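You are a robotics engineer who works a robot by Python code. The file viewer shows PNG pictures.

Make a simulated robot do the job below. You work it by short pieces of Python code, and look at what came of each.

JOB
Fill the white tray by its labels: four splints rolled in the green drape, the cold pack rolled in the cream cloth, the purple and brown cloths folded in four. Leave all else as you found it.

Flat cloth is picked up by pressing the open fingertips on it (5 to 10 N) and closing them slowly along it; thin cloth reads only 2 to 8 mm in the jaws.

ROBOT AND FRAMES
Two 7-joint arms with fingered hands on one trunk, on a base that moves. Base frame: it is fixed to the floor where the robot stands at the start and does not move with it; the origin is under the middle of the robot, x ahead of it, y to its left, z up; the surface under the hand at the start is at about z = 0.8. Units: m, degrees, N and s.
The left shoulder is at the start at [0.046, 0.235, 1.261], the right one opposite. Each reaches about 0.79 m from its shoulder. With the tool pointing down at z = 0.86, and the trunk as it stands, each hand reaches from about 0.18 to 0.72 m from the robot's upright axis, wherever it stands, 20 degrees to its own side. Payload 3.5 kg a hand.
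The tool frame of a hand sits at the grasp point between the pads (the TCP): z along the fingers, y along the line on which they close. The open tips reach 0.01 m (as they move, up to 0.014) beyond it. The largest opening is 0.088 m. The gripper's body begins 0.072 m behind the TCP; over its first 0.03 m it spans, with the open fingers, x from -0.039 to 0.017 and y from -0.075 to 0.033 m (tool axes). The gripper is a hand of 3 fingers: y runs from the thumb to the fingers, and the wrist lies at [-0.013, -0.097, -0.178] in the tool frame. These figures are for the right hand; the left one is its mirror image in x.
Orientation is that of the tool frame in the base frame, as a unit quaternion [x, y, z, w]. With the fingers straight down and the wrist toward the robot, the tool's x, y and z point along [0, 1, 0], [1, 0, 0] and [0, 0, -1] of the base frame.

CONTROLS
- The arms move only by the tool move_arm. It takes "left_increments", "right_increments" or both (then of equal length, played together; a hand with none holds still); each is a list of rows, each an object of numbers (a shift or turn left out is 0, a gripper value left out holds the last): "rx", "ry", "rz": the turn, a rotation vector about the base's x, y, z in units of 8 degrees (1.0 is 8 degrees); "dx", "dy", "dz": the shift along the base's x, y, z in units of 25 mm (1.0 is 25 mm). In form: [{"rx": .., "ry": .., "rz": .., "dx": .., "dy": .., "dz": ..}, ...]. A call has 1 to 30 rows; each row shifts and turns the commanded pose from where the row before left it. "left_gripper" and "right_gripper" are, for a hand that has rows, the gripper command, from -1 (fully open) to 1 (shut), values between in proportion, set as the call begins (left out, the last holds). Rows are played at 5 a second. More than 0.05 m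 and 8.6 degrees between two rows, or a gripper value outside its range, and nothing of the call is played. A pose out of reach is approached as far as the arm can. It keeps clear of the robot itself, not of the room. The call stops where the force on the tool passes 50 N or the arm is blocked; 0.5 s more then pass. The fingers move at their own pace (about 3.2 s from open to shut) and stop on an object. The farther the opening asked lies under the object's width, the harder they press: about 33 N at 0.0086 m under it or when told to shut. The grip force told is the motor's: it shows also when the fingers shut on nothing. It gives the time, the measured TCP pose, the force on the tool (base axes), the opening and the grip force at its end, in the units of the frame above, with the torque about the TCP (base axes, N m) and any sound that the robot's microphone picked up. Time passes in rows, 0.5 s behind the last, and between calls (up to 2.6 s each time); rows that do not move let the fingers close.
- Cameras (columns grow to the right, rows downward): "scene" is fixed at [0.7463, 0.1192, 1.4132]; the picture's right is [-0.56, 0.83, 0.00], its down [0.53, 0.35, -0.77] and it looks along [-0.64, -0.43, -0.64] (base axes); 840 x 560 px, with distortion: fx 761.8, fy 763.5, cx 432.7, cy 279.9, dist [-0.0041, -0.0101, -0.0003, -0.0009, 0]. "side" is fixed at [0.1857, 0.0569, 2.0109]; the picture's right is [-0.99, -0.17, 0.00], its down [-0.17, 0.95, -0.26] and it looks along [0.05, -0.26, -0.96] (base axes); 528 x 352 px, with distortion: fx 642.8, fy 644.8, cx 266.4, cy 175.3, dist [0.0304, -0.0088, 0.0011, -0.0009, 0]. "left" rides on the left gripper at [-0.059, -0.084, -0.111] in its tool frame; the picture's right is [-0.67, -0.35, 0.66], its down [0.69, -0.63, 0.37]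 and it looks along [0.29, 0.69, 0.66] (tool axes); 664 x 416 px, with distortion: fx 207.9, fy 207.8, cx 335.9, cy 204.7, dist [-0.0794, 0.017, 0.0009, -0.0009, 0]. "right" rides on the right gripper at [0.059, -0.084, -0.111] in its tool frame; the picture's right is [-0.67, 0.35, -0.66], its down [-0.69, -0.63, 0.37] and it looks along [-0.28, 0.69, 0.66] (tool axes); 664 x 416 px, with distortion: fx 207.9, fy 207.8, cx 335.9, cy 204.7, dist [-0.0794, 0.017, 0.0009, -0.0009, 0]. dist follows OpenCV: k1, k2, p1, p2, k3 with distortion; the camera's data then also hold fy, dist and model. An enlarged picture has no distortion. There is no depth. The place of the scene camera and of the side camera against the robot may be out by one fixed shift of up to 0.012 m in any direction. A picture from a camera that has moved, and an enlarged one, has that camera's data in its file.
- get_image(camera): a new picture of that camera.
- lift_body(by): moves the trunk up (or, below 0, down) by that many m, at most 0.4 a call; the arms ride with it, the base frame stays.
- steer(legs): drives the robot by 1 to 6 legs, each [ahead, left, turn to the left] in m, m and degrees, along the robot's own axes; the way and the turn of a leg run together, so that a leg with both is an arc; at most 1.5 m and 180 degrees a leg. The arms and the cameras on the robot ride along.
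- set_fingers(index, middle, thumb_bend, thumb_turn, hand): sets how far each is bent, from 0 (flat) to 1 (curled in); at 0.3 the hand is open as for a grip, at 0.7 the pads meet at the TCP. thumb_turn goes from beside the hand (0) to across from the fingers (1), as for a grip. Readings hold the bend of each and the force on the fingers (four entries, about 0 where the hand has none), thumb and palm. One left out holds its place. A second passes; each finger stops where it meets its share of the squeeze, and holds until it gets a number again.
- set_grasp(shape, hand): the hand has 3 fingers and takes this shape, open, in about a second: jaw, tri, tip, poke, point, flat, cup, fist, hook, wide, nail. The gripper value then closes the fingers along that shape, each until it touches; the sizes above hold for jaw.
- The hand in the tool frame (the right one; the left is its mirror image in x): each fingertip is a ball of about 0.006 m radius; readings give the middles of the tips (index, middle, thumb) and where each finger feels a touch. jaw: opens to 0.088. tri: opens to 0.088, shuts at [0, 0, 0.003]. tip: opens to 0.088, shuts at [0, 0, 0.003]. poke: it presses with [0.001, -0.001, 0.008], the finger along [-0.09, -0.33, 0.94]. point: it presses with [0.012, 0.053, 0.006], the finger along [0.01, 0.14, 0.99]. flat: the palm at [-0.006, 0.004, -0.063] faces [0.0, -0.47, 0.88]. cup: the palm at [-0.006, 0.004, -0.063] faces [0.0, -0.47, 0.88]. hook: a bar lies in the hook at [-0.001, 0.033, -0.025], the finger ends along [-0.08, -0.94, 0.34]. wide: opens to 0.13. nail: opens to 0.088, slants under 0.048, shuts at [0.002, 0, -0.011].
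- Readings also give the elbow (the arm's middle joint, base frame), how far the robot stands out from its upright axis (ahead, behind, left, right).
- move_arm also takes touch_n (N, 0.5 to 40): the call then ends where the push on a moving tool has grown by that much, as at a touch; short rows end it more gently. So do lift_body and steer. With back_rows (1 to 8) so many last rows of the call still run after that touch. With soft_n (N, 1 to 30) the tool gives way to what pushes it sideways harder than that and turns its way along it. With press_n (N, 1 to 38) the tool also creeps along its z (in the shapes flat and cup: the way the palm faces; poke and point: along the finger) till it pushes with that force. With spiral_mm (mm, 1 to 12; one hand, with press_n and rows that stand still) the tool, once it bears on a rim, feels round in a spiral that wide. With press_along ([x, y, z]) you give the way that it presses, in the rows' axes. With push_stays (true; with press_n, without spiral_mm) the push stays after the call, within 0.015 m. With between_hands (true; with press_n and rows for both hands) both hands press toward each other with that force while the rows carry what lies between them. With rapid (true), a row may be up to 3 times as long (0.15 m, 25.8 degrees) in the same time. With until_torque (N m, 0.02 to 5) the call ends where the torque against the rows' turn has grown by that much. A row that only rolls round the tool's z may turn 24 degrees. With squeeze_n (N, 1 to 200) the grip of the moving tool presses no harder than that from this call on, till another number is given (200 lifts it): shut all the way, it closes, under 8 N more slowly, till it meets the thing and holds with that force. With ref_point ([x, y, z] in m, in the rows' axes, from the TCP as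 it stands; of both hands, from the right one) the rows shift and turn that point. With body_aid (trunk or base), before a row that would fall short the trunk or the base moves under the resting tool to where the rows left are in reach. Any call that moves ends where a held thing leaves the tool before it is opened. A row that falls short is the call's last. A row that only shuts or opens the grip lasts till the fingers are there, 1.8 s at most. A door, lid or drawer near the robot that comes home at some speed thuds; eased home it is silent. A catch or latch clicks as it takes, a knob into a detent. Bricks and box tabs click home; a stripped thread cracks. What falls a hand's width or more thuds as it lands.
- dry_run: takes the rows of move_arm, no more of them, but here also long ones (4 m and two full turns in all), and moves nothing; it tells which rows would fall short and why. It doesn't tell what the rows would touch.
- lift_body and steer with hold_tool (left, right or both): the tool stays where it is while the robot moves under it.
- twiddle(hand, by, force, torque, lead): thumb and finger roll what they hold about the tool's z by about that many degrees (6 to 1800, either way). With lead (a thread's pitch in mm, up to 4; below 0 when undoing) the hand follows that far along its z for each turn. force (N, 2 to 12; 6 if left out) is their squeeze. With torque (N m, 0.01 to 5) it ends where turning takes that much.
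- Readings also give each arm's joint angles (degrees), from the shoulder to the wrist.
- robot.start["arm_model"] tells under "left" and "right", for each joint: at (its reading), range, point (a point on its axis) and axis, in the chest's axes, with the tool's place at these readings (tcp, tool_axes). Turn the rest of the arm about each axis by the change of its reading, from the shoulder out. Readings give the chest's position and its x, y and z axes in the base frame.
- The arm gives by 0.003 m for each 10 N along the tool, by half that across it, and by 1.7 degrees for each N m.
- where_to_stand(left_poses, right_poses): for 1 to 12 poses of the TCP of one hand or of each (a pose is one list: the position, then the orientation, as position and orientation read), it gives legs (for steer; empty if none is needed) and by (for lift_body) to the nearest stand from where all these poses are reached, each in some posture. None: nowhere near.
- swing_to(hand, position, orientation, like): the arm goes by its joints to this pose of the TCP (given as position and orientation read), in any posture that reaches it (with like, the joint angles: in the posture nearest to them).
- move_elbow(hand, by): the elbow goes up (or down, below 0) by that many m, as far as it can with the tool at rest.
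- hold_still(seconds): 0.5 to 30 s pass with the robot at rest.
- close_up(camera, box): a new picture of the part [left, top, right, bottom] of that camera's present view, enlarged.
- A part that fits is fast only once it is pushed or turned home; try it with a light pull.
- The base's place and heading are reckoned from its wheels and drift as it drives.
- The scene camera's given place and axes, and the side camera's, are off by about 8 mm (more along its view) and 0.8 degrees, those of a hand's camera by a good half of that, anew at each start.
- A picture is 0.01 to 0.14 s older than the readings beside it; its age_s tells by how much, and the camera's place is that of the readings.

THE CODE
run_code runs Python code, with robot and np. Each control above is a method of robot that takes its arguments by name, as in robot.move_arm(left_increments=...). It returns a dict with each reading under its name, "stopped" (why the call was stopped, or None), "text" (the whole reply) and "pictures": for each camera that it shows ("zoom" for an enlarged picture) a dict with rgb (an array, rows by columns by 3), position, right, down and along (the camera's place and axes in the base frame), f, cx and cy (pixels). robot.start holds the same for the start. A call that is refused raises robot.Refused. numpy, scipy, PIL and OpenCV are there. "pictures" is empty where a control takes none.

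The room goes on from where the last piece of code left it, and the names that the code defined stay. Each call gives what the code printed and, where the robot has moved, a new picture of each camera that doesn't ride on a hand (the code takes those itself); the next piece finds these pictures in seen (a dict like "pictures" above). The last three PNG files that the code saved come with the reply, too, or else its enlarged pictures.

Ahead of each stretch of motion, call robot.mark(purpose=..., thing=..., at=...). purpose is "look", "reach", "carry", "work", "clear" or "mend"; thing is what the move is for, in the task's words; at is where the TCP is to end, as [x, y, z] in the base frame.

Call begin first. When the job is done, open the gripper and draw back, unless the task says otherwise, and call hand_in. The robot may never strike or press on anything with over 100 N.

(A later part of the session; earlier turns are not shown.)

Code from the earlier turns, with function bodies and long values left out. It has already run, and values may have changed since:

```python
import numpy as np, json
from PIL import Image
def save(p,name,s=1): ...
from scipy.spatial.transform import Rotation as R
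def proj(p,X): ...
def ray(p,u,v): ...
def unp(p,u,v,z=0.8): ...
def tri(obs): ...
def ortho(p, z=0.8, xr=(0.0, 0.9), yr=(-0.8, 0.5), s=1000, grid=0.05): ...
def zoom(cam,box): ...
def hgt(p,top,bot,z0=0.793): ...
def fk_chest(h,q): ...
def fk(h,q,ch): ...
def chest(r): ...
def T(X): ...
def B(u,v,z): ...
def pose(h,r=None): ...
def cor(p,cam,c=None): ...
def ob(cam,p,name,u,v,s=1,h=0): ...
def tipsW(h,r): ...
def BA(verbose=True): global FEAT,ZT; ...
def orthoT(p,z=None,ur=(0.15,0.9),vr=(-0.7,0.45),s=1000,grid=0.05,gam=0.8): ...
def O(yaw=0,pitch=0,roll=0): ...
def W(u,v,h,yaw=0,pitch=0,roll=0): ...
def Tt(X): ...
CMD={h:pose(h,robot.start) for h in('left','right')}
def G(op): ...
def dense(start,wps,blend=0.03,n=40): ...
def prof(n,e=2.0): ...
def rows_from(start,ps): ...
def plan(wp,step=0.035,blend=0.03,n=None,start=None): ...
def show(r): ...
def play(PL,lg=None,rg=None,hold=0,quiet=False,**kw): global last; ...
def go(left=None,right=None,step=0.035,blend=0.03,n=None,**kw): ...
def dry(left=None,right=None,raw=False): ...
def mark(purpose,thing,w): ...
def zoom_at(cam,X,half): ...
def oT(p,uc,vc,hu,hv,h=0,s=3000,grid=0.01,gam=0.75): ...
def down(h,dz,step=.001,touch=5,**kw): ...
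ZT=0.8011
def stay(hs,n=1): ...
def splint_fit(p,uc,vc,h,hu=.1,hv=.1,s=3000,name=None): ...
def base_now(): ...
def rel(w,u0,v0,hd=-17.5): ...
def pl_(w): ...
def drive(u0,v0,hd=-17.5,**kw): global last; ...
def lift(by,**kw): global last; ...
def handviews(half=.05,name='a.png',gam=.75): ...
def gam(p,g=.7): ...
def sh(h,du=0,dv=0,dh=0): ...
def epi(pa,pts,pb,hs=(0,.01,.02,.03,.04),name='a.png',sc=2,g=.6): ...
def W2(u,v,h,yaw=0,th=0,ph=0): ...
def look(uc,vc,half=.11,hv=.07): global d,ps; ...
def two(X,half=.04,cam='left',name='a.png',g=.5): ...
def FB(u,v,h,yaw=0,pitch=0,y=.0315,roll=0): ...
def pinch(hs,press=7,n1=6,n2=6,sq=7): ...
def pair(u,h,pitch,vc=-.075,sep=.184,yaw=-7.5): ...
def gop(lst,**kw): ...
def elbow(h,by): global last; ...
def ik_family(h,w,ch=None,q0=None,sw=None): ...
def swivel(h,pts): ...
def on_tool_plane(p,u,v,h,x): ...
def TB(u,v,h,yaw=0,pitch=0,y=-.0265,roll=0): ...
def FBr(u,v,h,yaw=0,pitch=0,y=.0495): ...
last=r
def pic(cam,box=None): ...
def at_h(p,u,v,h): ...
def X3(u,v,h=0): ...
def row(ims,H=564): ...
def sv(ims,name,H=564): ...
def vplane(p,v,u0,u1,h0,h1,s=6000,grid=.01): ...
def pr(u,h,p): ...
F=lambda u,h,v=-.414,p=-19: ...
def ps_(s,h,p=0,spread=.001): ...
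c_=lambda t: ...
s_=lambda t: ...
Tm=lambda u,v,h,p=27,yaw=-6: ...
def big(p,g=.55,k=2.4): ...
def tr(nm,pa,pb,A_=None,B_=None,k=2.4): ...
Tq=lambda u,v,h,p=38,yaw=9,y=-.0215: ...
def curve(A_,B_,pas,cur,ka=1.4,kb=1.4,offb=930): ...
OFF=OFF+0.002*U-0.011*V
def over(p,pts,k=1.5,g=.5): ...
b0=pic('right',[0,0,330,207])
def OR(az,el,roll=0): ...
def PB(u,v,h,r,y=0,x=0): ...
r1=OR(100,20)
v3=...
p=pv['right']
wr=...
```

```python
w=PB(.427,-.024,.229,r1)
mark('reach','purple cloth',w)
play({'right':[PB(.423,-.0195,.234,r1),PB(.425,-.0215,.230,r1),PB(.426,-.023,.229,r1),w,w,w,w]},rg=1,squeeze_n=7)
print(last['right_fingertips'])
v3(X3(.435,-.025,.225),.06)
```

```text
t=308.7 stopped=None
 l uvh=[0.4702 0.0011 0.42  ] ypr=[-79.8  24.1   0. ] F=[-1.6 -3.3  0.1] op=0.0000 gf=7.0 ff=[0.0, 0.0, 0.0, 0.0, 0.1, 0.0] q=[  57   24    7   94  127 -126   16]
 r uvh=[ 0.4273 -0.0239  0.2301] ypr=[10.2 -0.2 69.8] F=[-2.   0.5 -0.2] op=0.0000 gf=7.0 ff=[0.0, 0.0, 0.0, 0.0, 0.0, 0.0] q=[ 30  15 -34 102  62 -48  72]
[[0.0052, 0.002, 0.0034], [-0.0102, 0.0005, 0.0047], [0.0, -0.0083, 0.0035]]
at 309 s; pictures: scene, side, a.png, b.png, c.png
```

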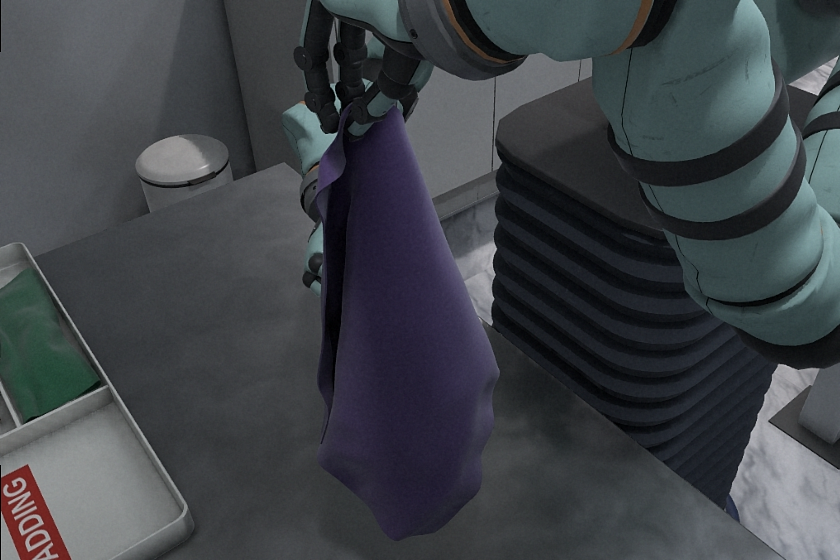

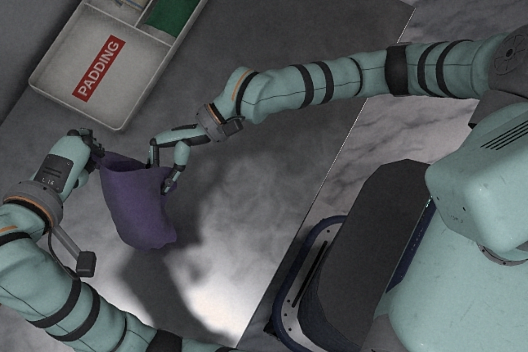

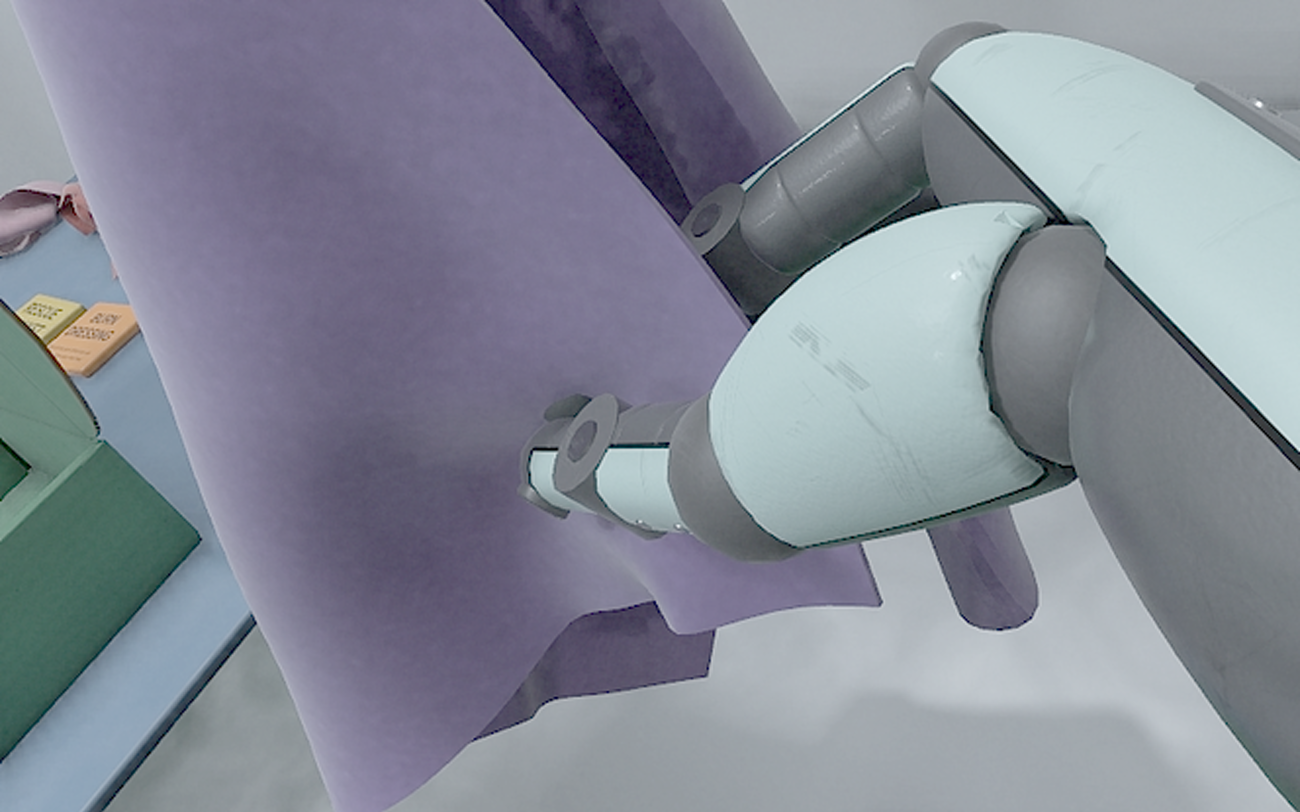

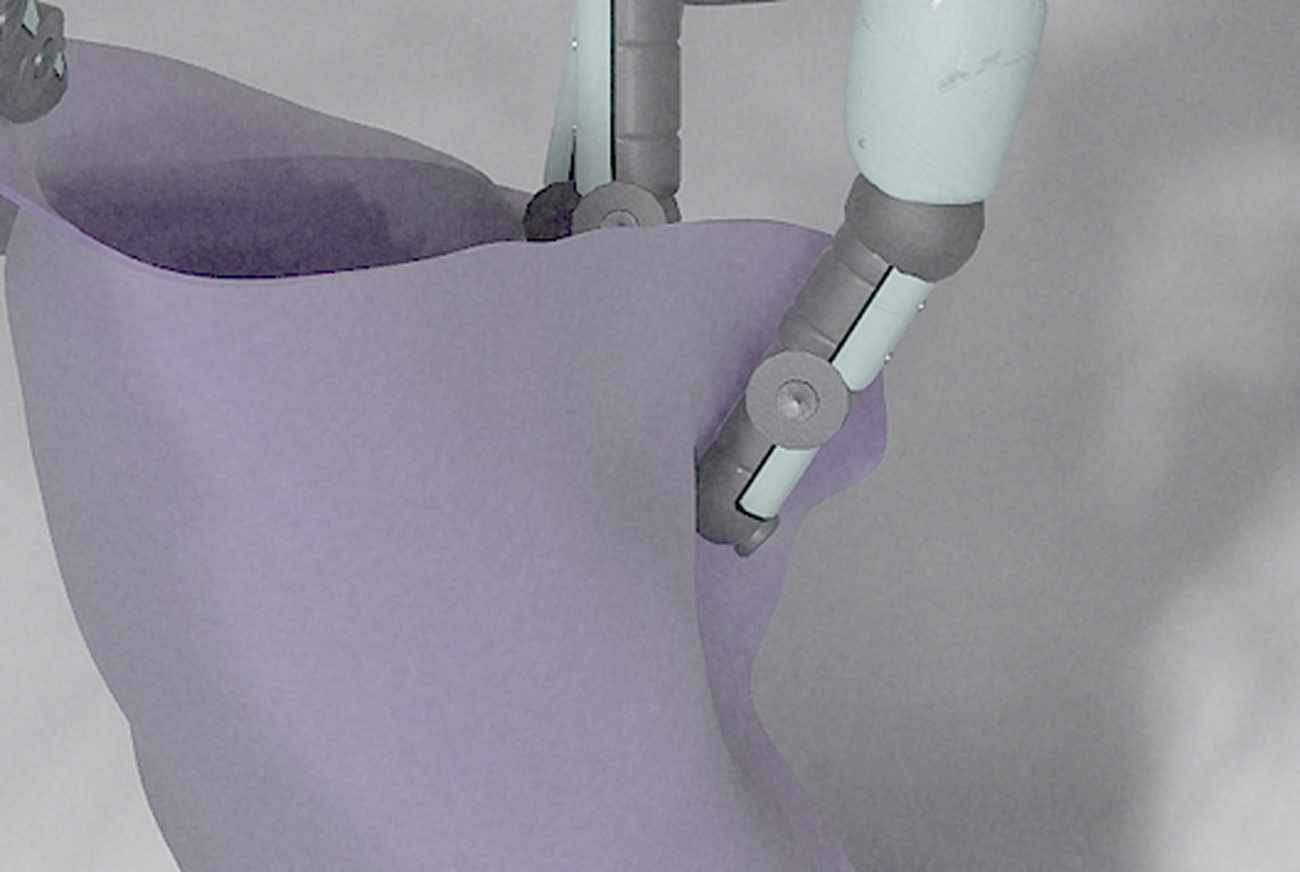

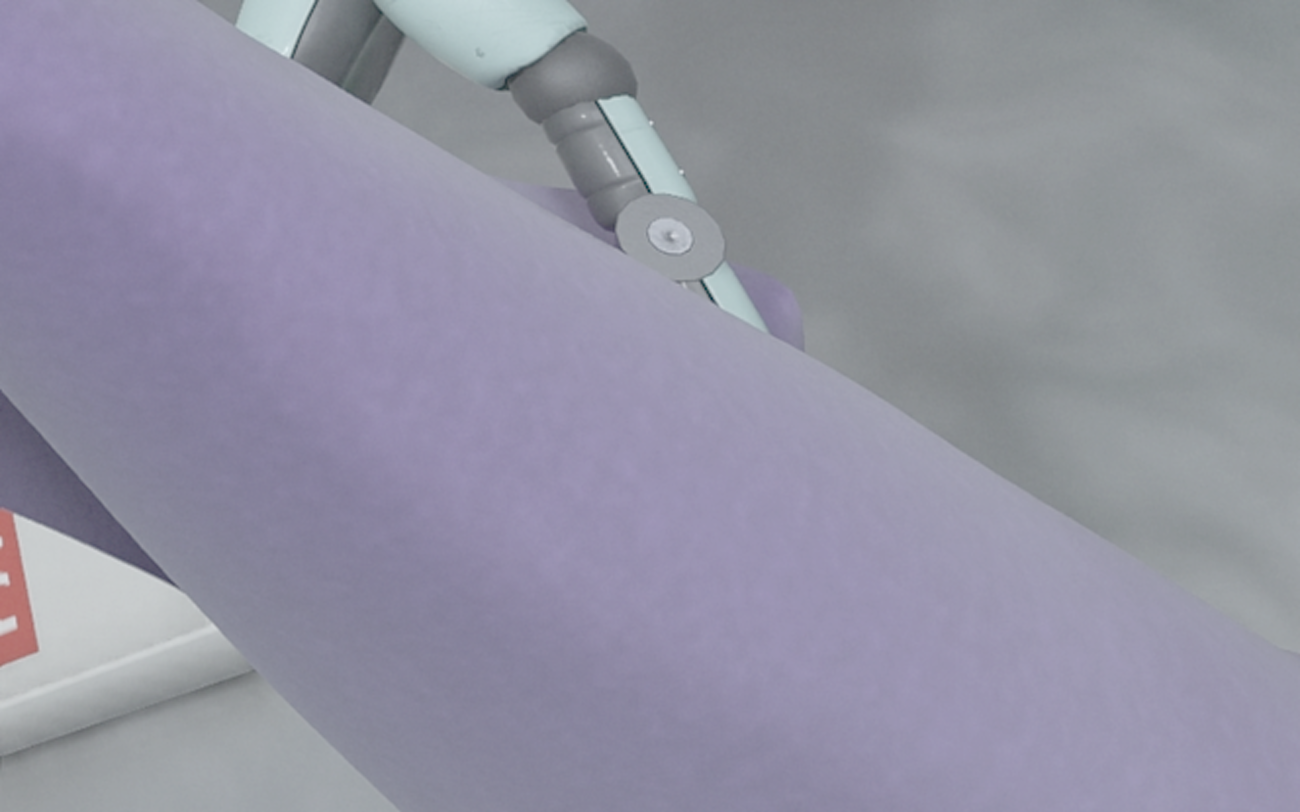

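```python
from scipy.spatial.transform import Slerp
lp=Tt(CMD['left'][0]);rp=Tt(CMD['right'][0]);d0=rp-lp;print(np.linalg.norm(d0))
Lf=np.array([.50,-.005,.33]);d1=np.array([0,-.194,0])
SL=Slerp([0,1],R.concatenate([CMD['left'][1],O(2,18)]));SR=Slerp([0,1],R.concatenate([CMD['right'][1],O(-2,18)]))
wl=[];wr=[]
for t in np.linspace(0,1,17)[1:]:
    s=t*t*(3-2*t)*.5+t*.5
    dvec=(1-s)*d0/np.linalg.norm(d0)+s*d1/.194;dvec=dvec/np.linalg.norm(dvec)*(.194-.012*np.sin(np.pi*s))
    L_=lp+(Lf-lp)*s;R_=L_+dvec
    wl.append((B(L_[0],L_[1],ZT+L_[2])+OFF,SL(s)));wr.append((B(R_[0],R_[1],ZT+R_[2])+OFF,SR(s)))
r=dry(left=wl,right=wr)
if 'every row' in r['text']:
    mark('work','purple cloth',wr[-1])
    play({'left':wl,'right':wr},hold=3)
    e=zoom_at('scene',X3(.5,-.1,.2),.2);Image.fromarray(big(e,.5,1.5)).save('a.png');handviews(.3,'b.png',.5)
```

```text
0.19664124694478535
every row is in reach
left fingertips at the last pose, as now bent (base frame): [[0.473, -0.156, 1.128], [0.479, -0.144, 1.126], [0.467, -0.15, 1.125]]
right fingertips at the last pose, as now bent (base frame): [[0.418, -0.334, 1.128], [0.412, -0.349, 1.127], [0.409, -0.337, 1.126]]
t=315.3 stopped=None
 l uvh=[ 0.5005 -0.0042  0.3298] ypr=[ 1.7 17.8 -0.1] F=[-1.1 -1.1 -0.1] op=0.0000 gf=6.8 ff=[0.0, 0.1, 0.0, 0.0, 0.0, 0.0] q=[  46   13  -17  118   48 -132   80]
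 r uvh=[ 0.5002 -0.2001  0.3297] ypr=[-2.1 18.  -0. ] F=[-0.6  0.8 -1.4] op=0.0000 gf=7.3 ff=[0.0, 0.0, 0.0, 0.1, 0.1, 0.0] q=[  59   30  -37  115   62 -127  103]
at 316 s; pictures: scene, side, a.png, b.png
```

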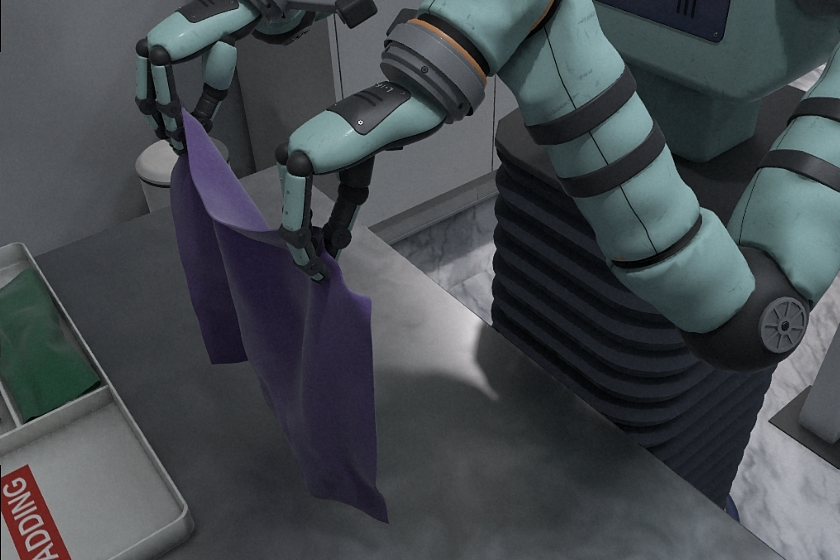

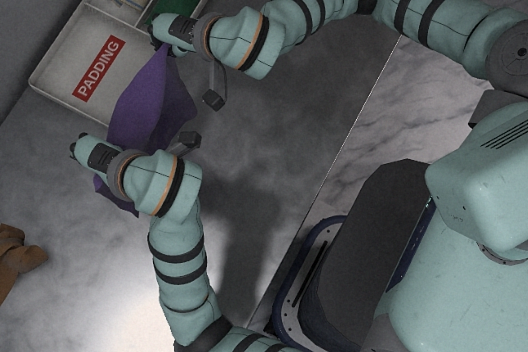

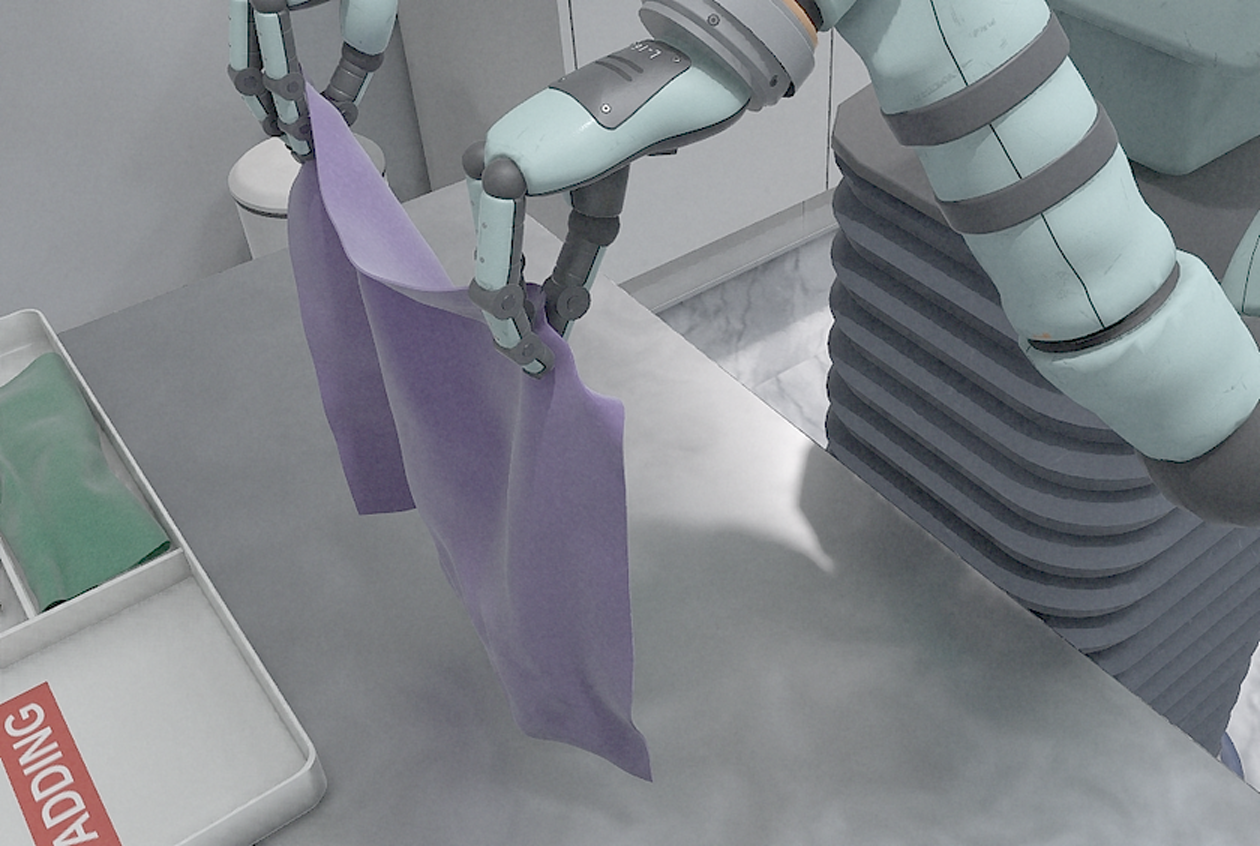

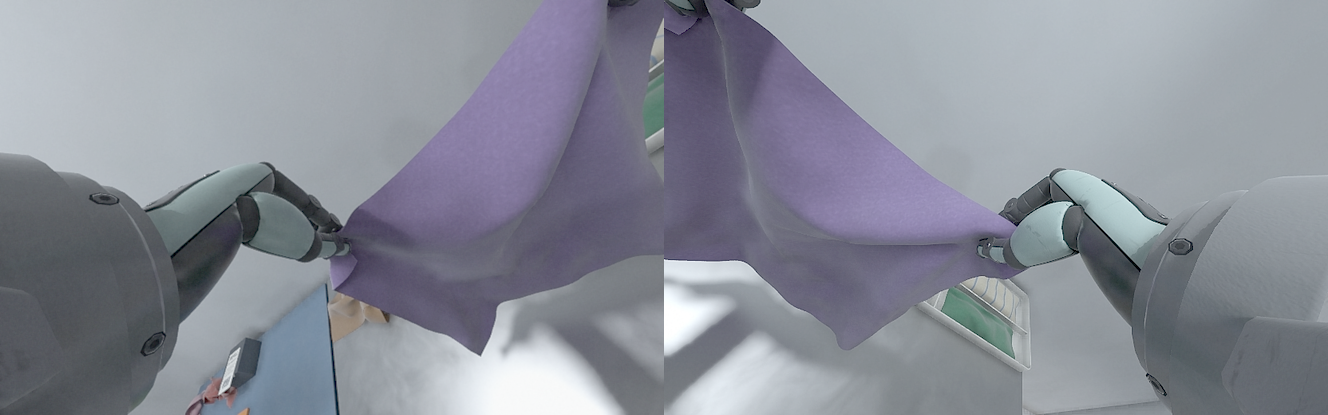

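```python
go(left=W(.50,.001,.33,2,18),right=W(.50,-.206,.33,-2,18),n=3,hold=4)
a=pic('left');b=pic('right');e=zoom_at('scene',X3(.5,-.1,.2),.2)
Image.fromarray(big(e,.5,1.5)).save('a.png');Image.fromarray(big(a,.5,2)).save('b.png');Image.fromarray(big(b,.5,2)).save('c.png')
```

```text
t=317.9 stopped=None
 l uvh=[0.4995 0.0013 0.3298] ypr=[ 2.1 17.7 -0.1] F=[-2.8 -2.2  1. ] op=0.0000 gf=7.6 ff=[0.1, 0.0, 0.0, 0.0, 0.0, 0.0] q=[  46   13  -16  118   49 -133   80]
 r uvh=[ 0.5003 -0.2064  0.3299] ypr=[-2.1 18.  -0. ] F=[-0.1  0.7 -0.3] op=0.0000 gf=7.0 ff=[0.0, 0.0, 0.1, 0.1, 0.0, 0.1] q=[  58   31  -37  116   62 -127  103]
at 318 s; pictures: scene, side, a.png, b.png, c.png
```

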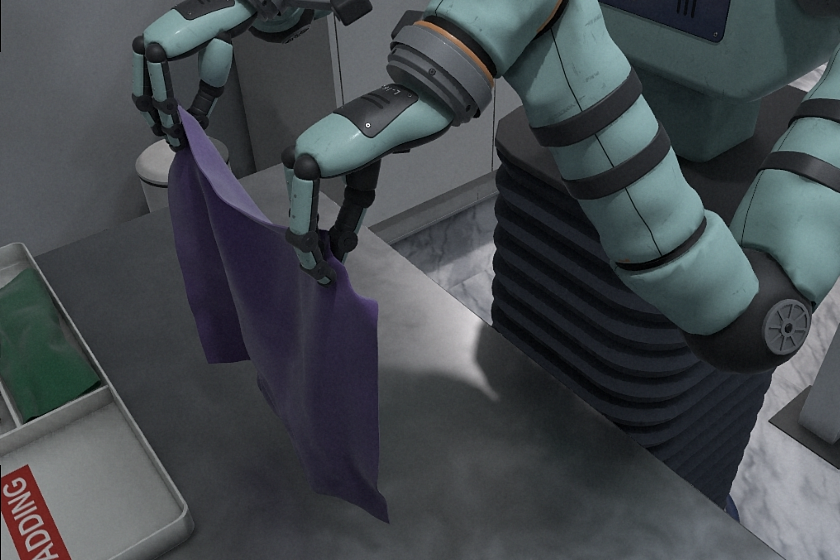

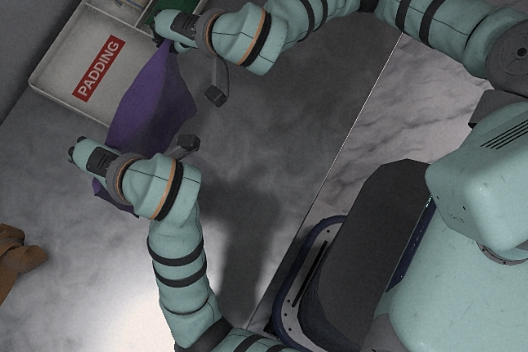

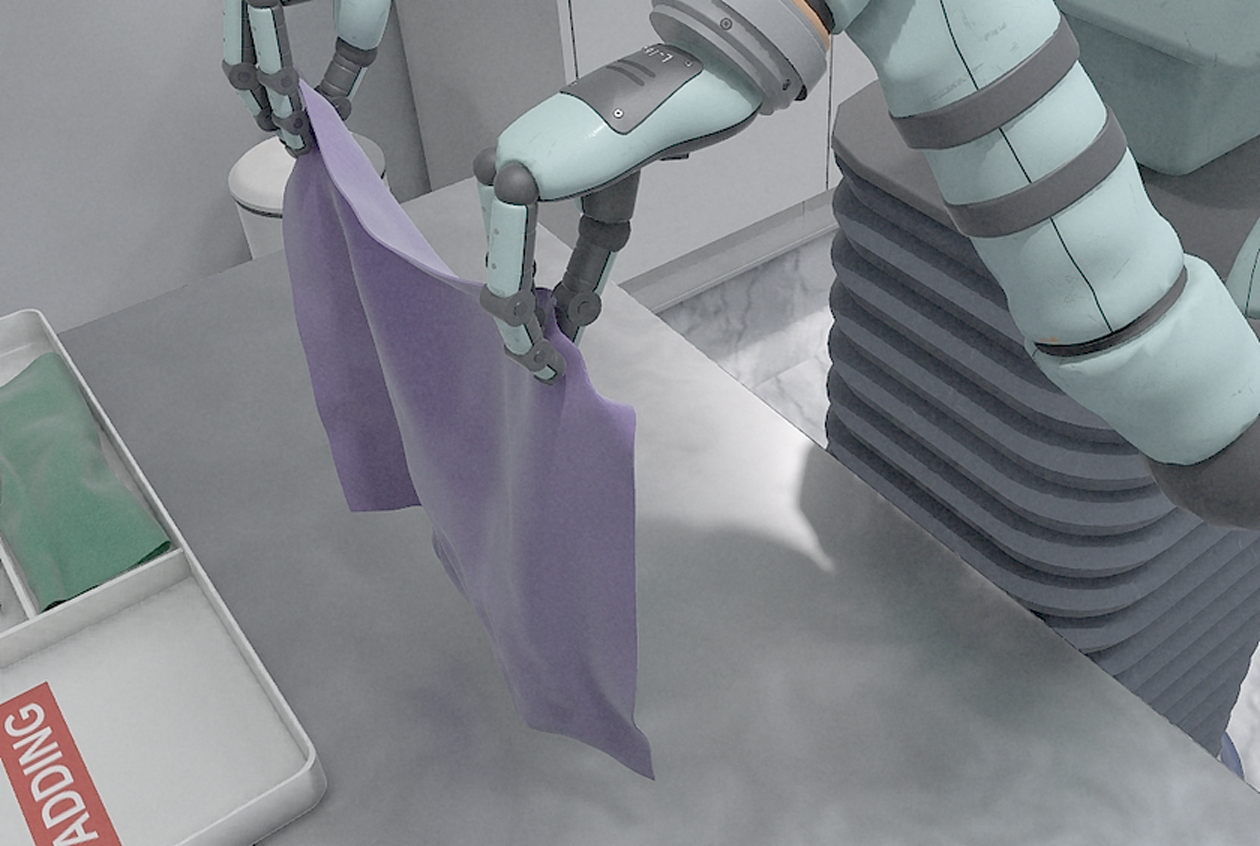

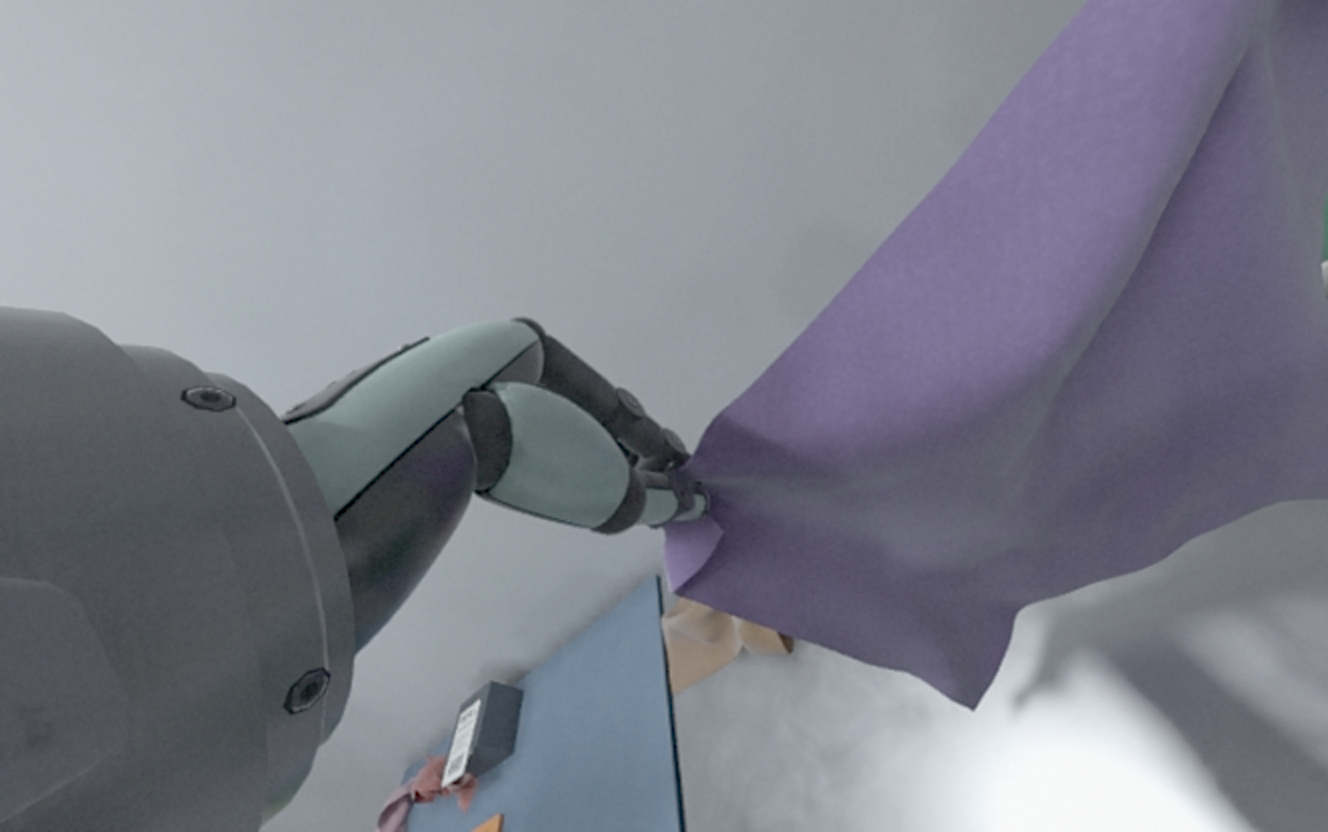

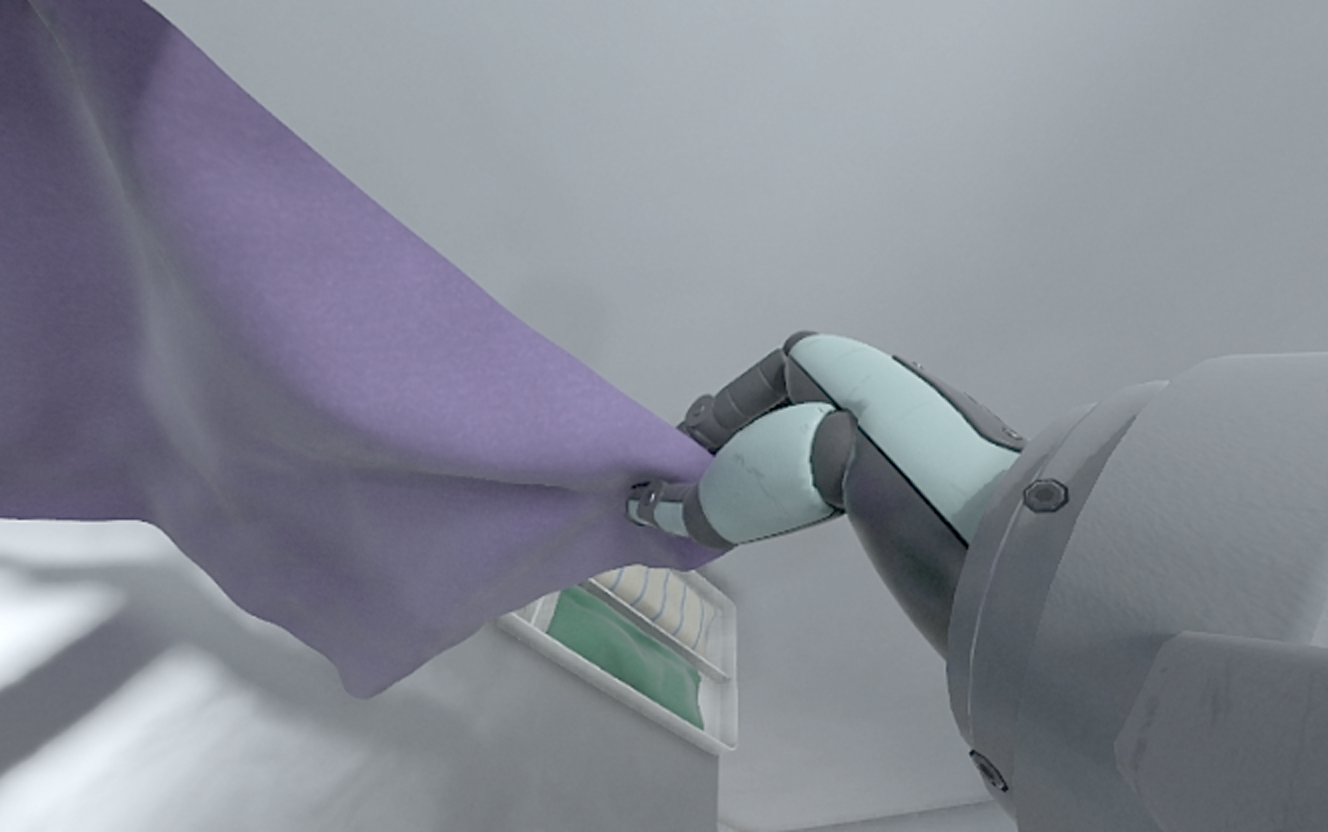

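```python
def tr2(nm,*obs):
    X,res=tri([(p,x/k,y/k) for p,k,x,y in obs]);print(nm,Tt(X).round(4),res);return Tt(X)
tr2('D',(e,1.5,654,779),(a,2,975,710));tr2('Afold',(e,1.5,635,410),(a,2,678,595));tr2('C?',(e,1.5,352,511),(b,2,365,697))
go(left=W(.50,.005,.33,2,18),right=W(.50,-.210,.33,-2,18),n=3,hold=4)
a=pic('left');b=pic('right');e=zoom_at('scene',X3(.5,-.1,.2),.2);s=zoom_at('side',X3(.5,-.1,.25),.15)
Image.fromarray(big(e,.5,1.5)).save('a.png');Image.fromarray(big(s,.45,2.4)).save('b.png')
a2=zoom_at('left',CMD['left'][0],.05);b2=zoom_at('right',X3(.5,-.22,.2),.14)
Image.fromarray(np.hstack([big(a2,.45,1.4),big(b2,.45,1.4)])).save('c.png')
```

```text
D [0.4802 0.017  0.0472] [0.0008 0.0008]
Afold [0.4823 0.0319 0.3054] [0.0005 0.0005]
C? [ 0.5039 -0.2247  0.0596] [0.0213 0.0213]
t=319.4 stopped=None
 l uvh=[0.5003 0.0047 0.3296] ypr=[ 2.1 18.   0.3] F=[-1.9 -2.4 -0.7] op=0.0000 gf=6.8 ff=[0.1, 0.0, 0.0, 0.0, 0.0, 0.0] q=[  46   14  -16  118   48 -132   80]
 r uvh=[ 0.4999 -0.2098  0.3299] ypr=[-1.6 18.   0.1] F=[-0.6  0.8  0.2] op=0.0000 gf=7.3 ff=[0.1, 0.1, 0.0, 0.0, 0.0, 0.1] q=[  58   32  -36  116   62 -126  102]
at 320 s; pictures: scene, side, a.png, b.png, c.png
```

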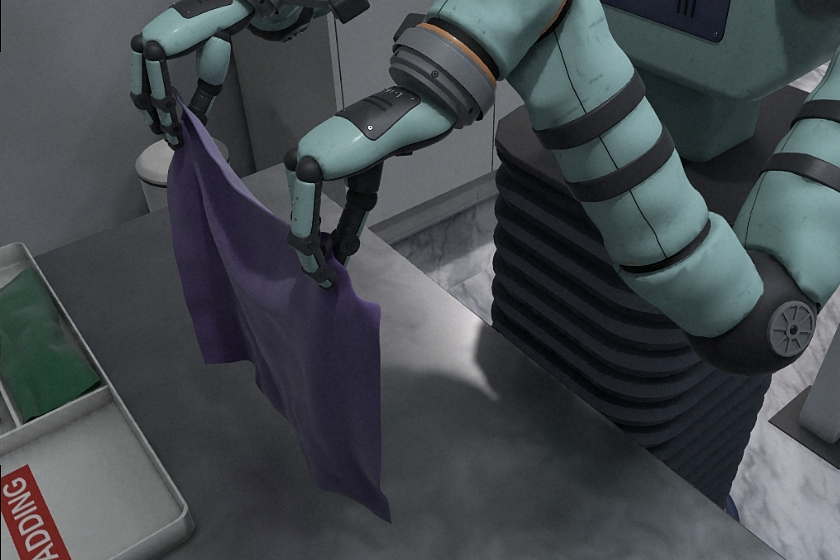

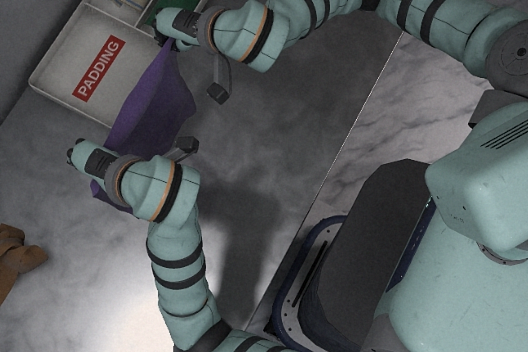

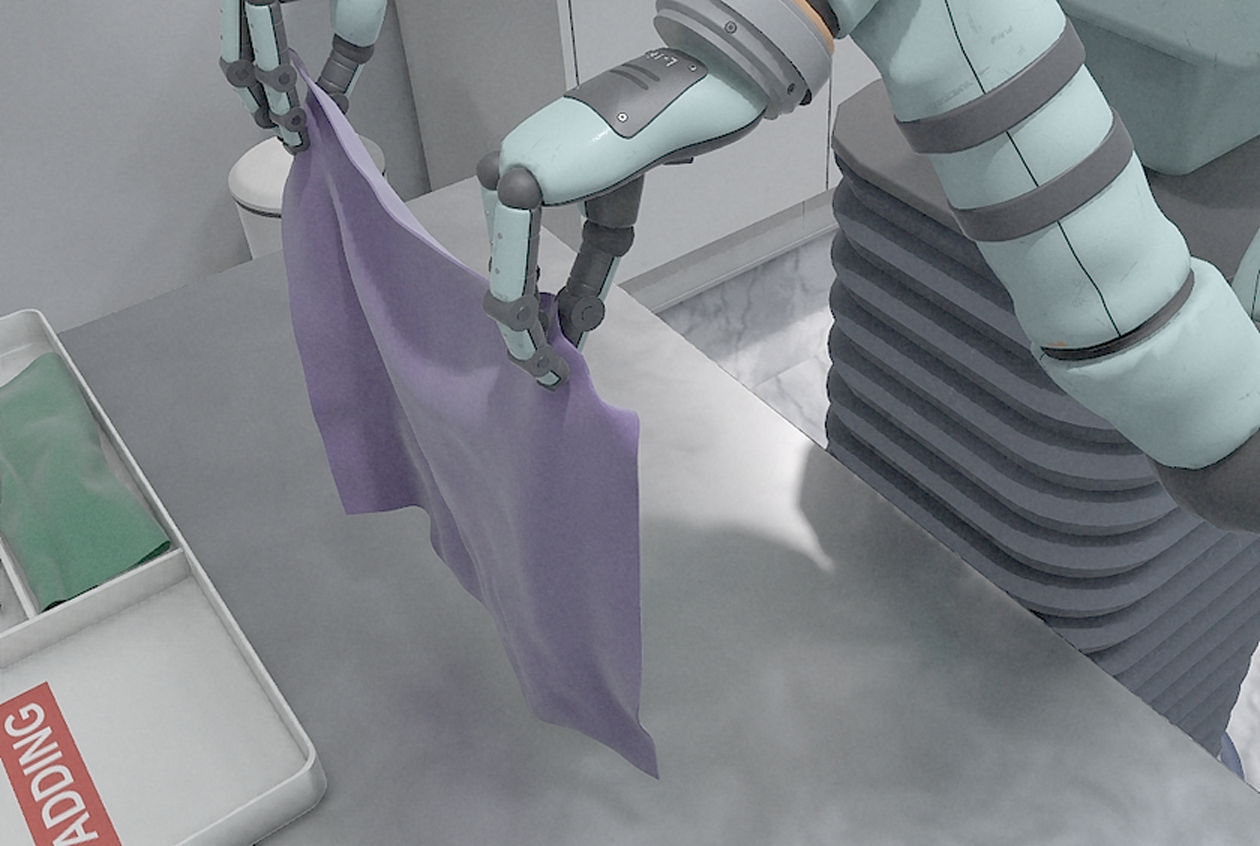

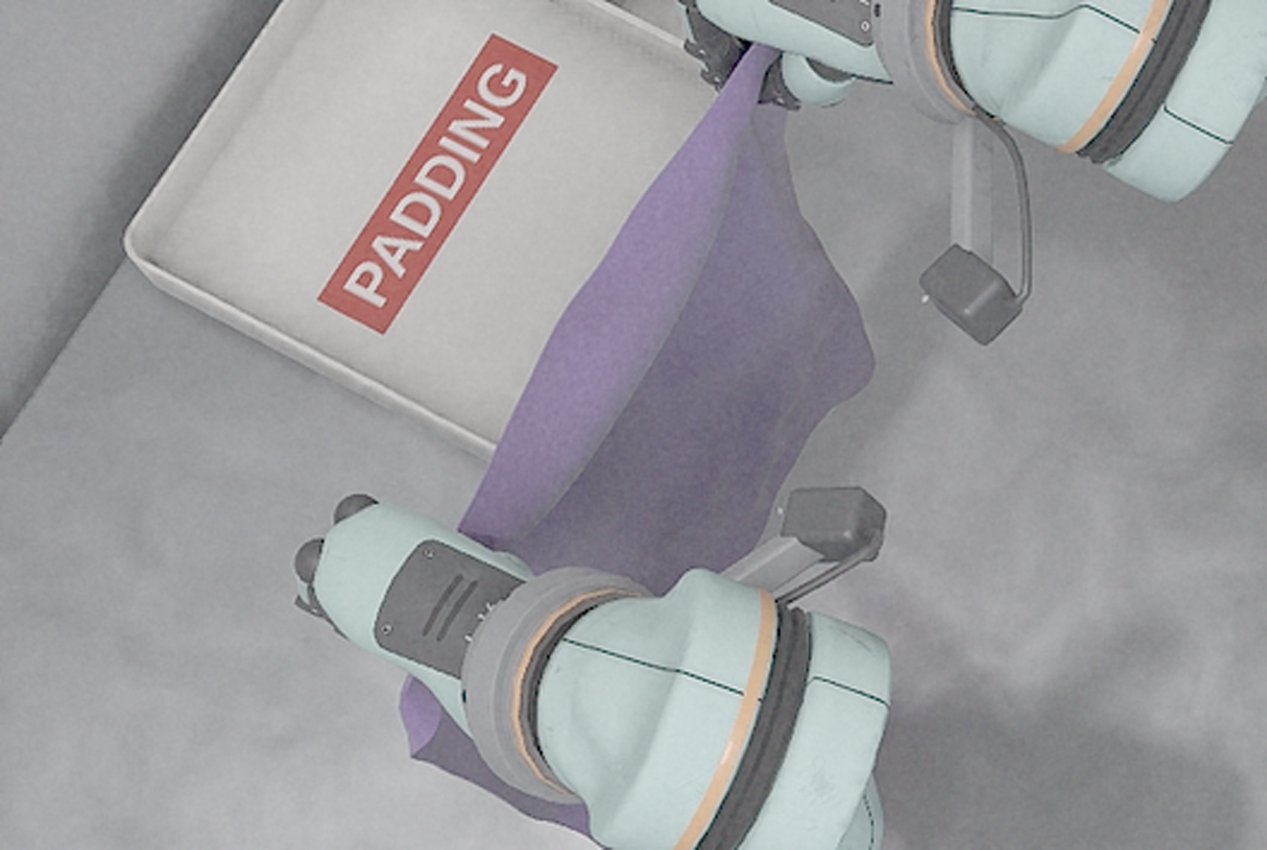

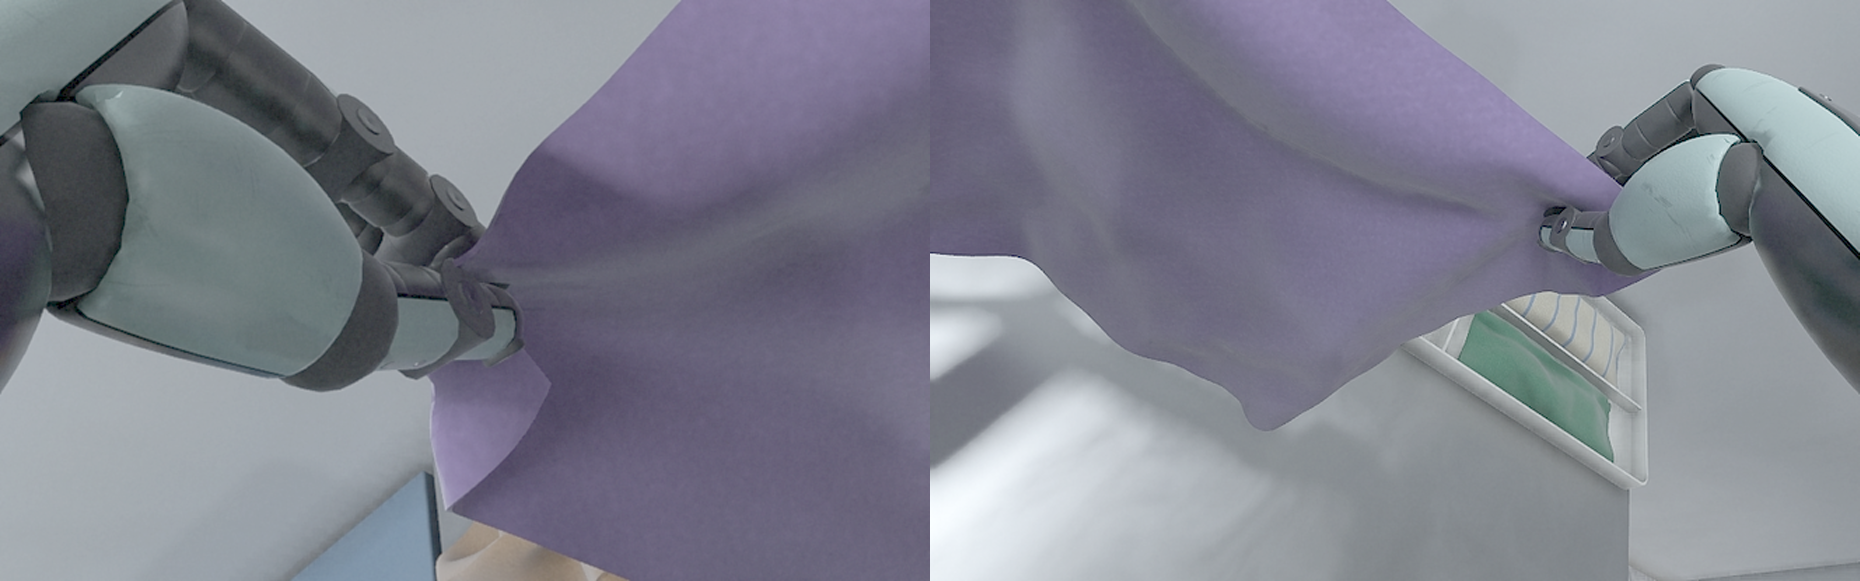

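```python
def pp(u,h,p,vl=.007,vr=-.213,dul=0,dur=0,dhr=0): return W(u+dul,vl,h,2,p),W(u+dur,vr,h+dhr,-2,p)
wp=[pp(.545,.315,18),pp(.555,.292,18),pp(.50,.258,18),pp(.435,.208,16),pp(.365,.158,12)]
r=dry(left=[x[0] for x in wp],right=[x[1] for x in wp])
if 'every row' in r['text']:
    mark('work','purple cloth',wp[-1][0])
    gop(wp,step=.02,blend=.015,hold=1)
    e=zoom_at('scene',X3(.45,-.1,.05),.18);s=zoom_at('side',X3(.45,-.1,.05),.18)
    Image.fromarray(big(e,.5,1.5)).save('a.png');Image.fromarray(np.hstack([oT(s,.45,-.1,.18,.2,0.003,s=2200,grid=.02,gam=.5),oT(e,.45,-.1,.18,.2,0.003,s=2200,grid=.02,gam=.5)])).save('b.png');handviews(.3,'c.png',.5)
```

```text
every row is in reach
left fingertips at the last pose, as now bent (base frame): [[0.348, -0.105, 0.957], [0.353, -0.092, 0.955], [0.341, -0.098, 0.955]]
right fingertips at the last pose, as now bent (base frame): [[0.285, -0.306, 0.957], [0.278, -0.32, 0.955], [0.275, -0.309, 0.955]]
t=323.4 stopped=None
 l uvh=[0.3644 0.0076 0.1579] ypr=[ 1.8 12.   0. ] F=[-1.3 -1.8  2.5] op=0.0000 gf=7.2 ff=[0.0, 0.1, 0.0, 0.0, 0.0, 0.1] q=[  14   22  -36  135   28 -116   83]
 r uvh=[ 0.3642 -0.2128  0.1585] ypr=[-2.  11.9  0.2] F=[-0.2  0.6  0.4] op=0.0000 gf=6.7 ff=[0.0, 0.0, 0.1, 0.0, 0.0, 0.1] q=[  30   32  -52  132   40 -123  109]
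at 324 s; pictures: scene, side, a.png, b.png, c.png
```

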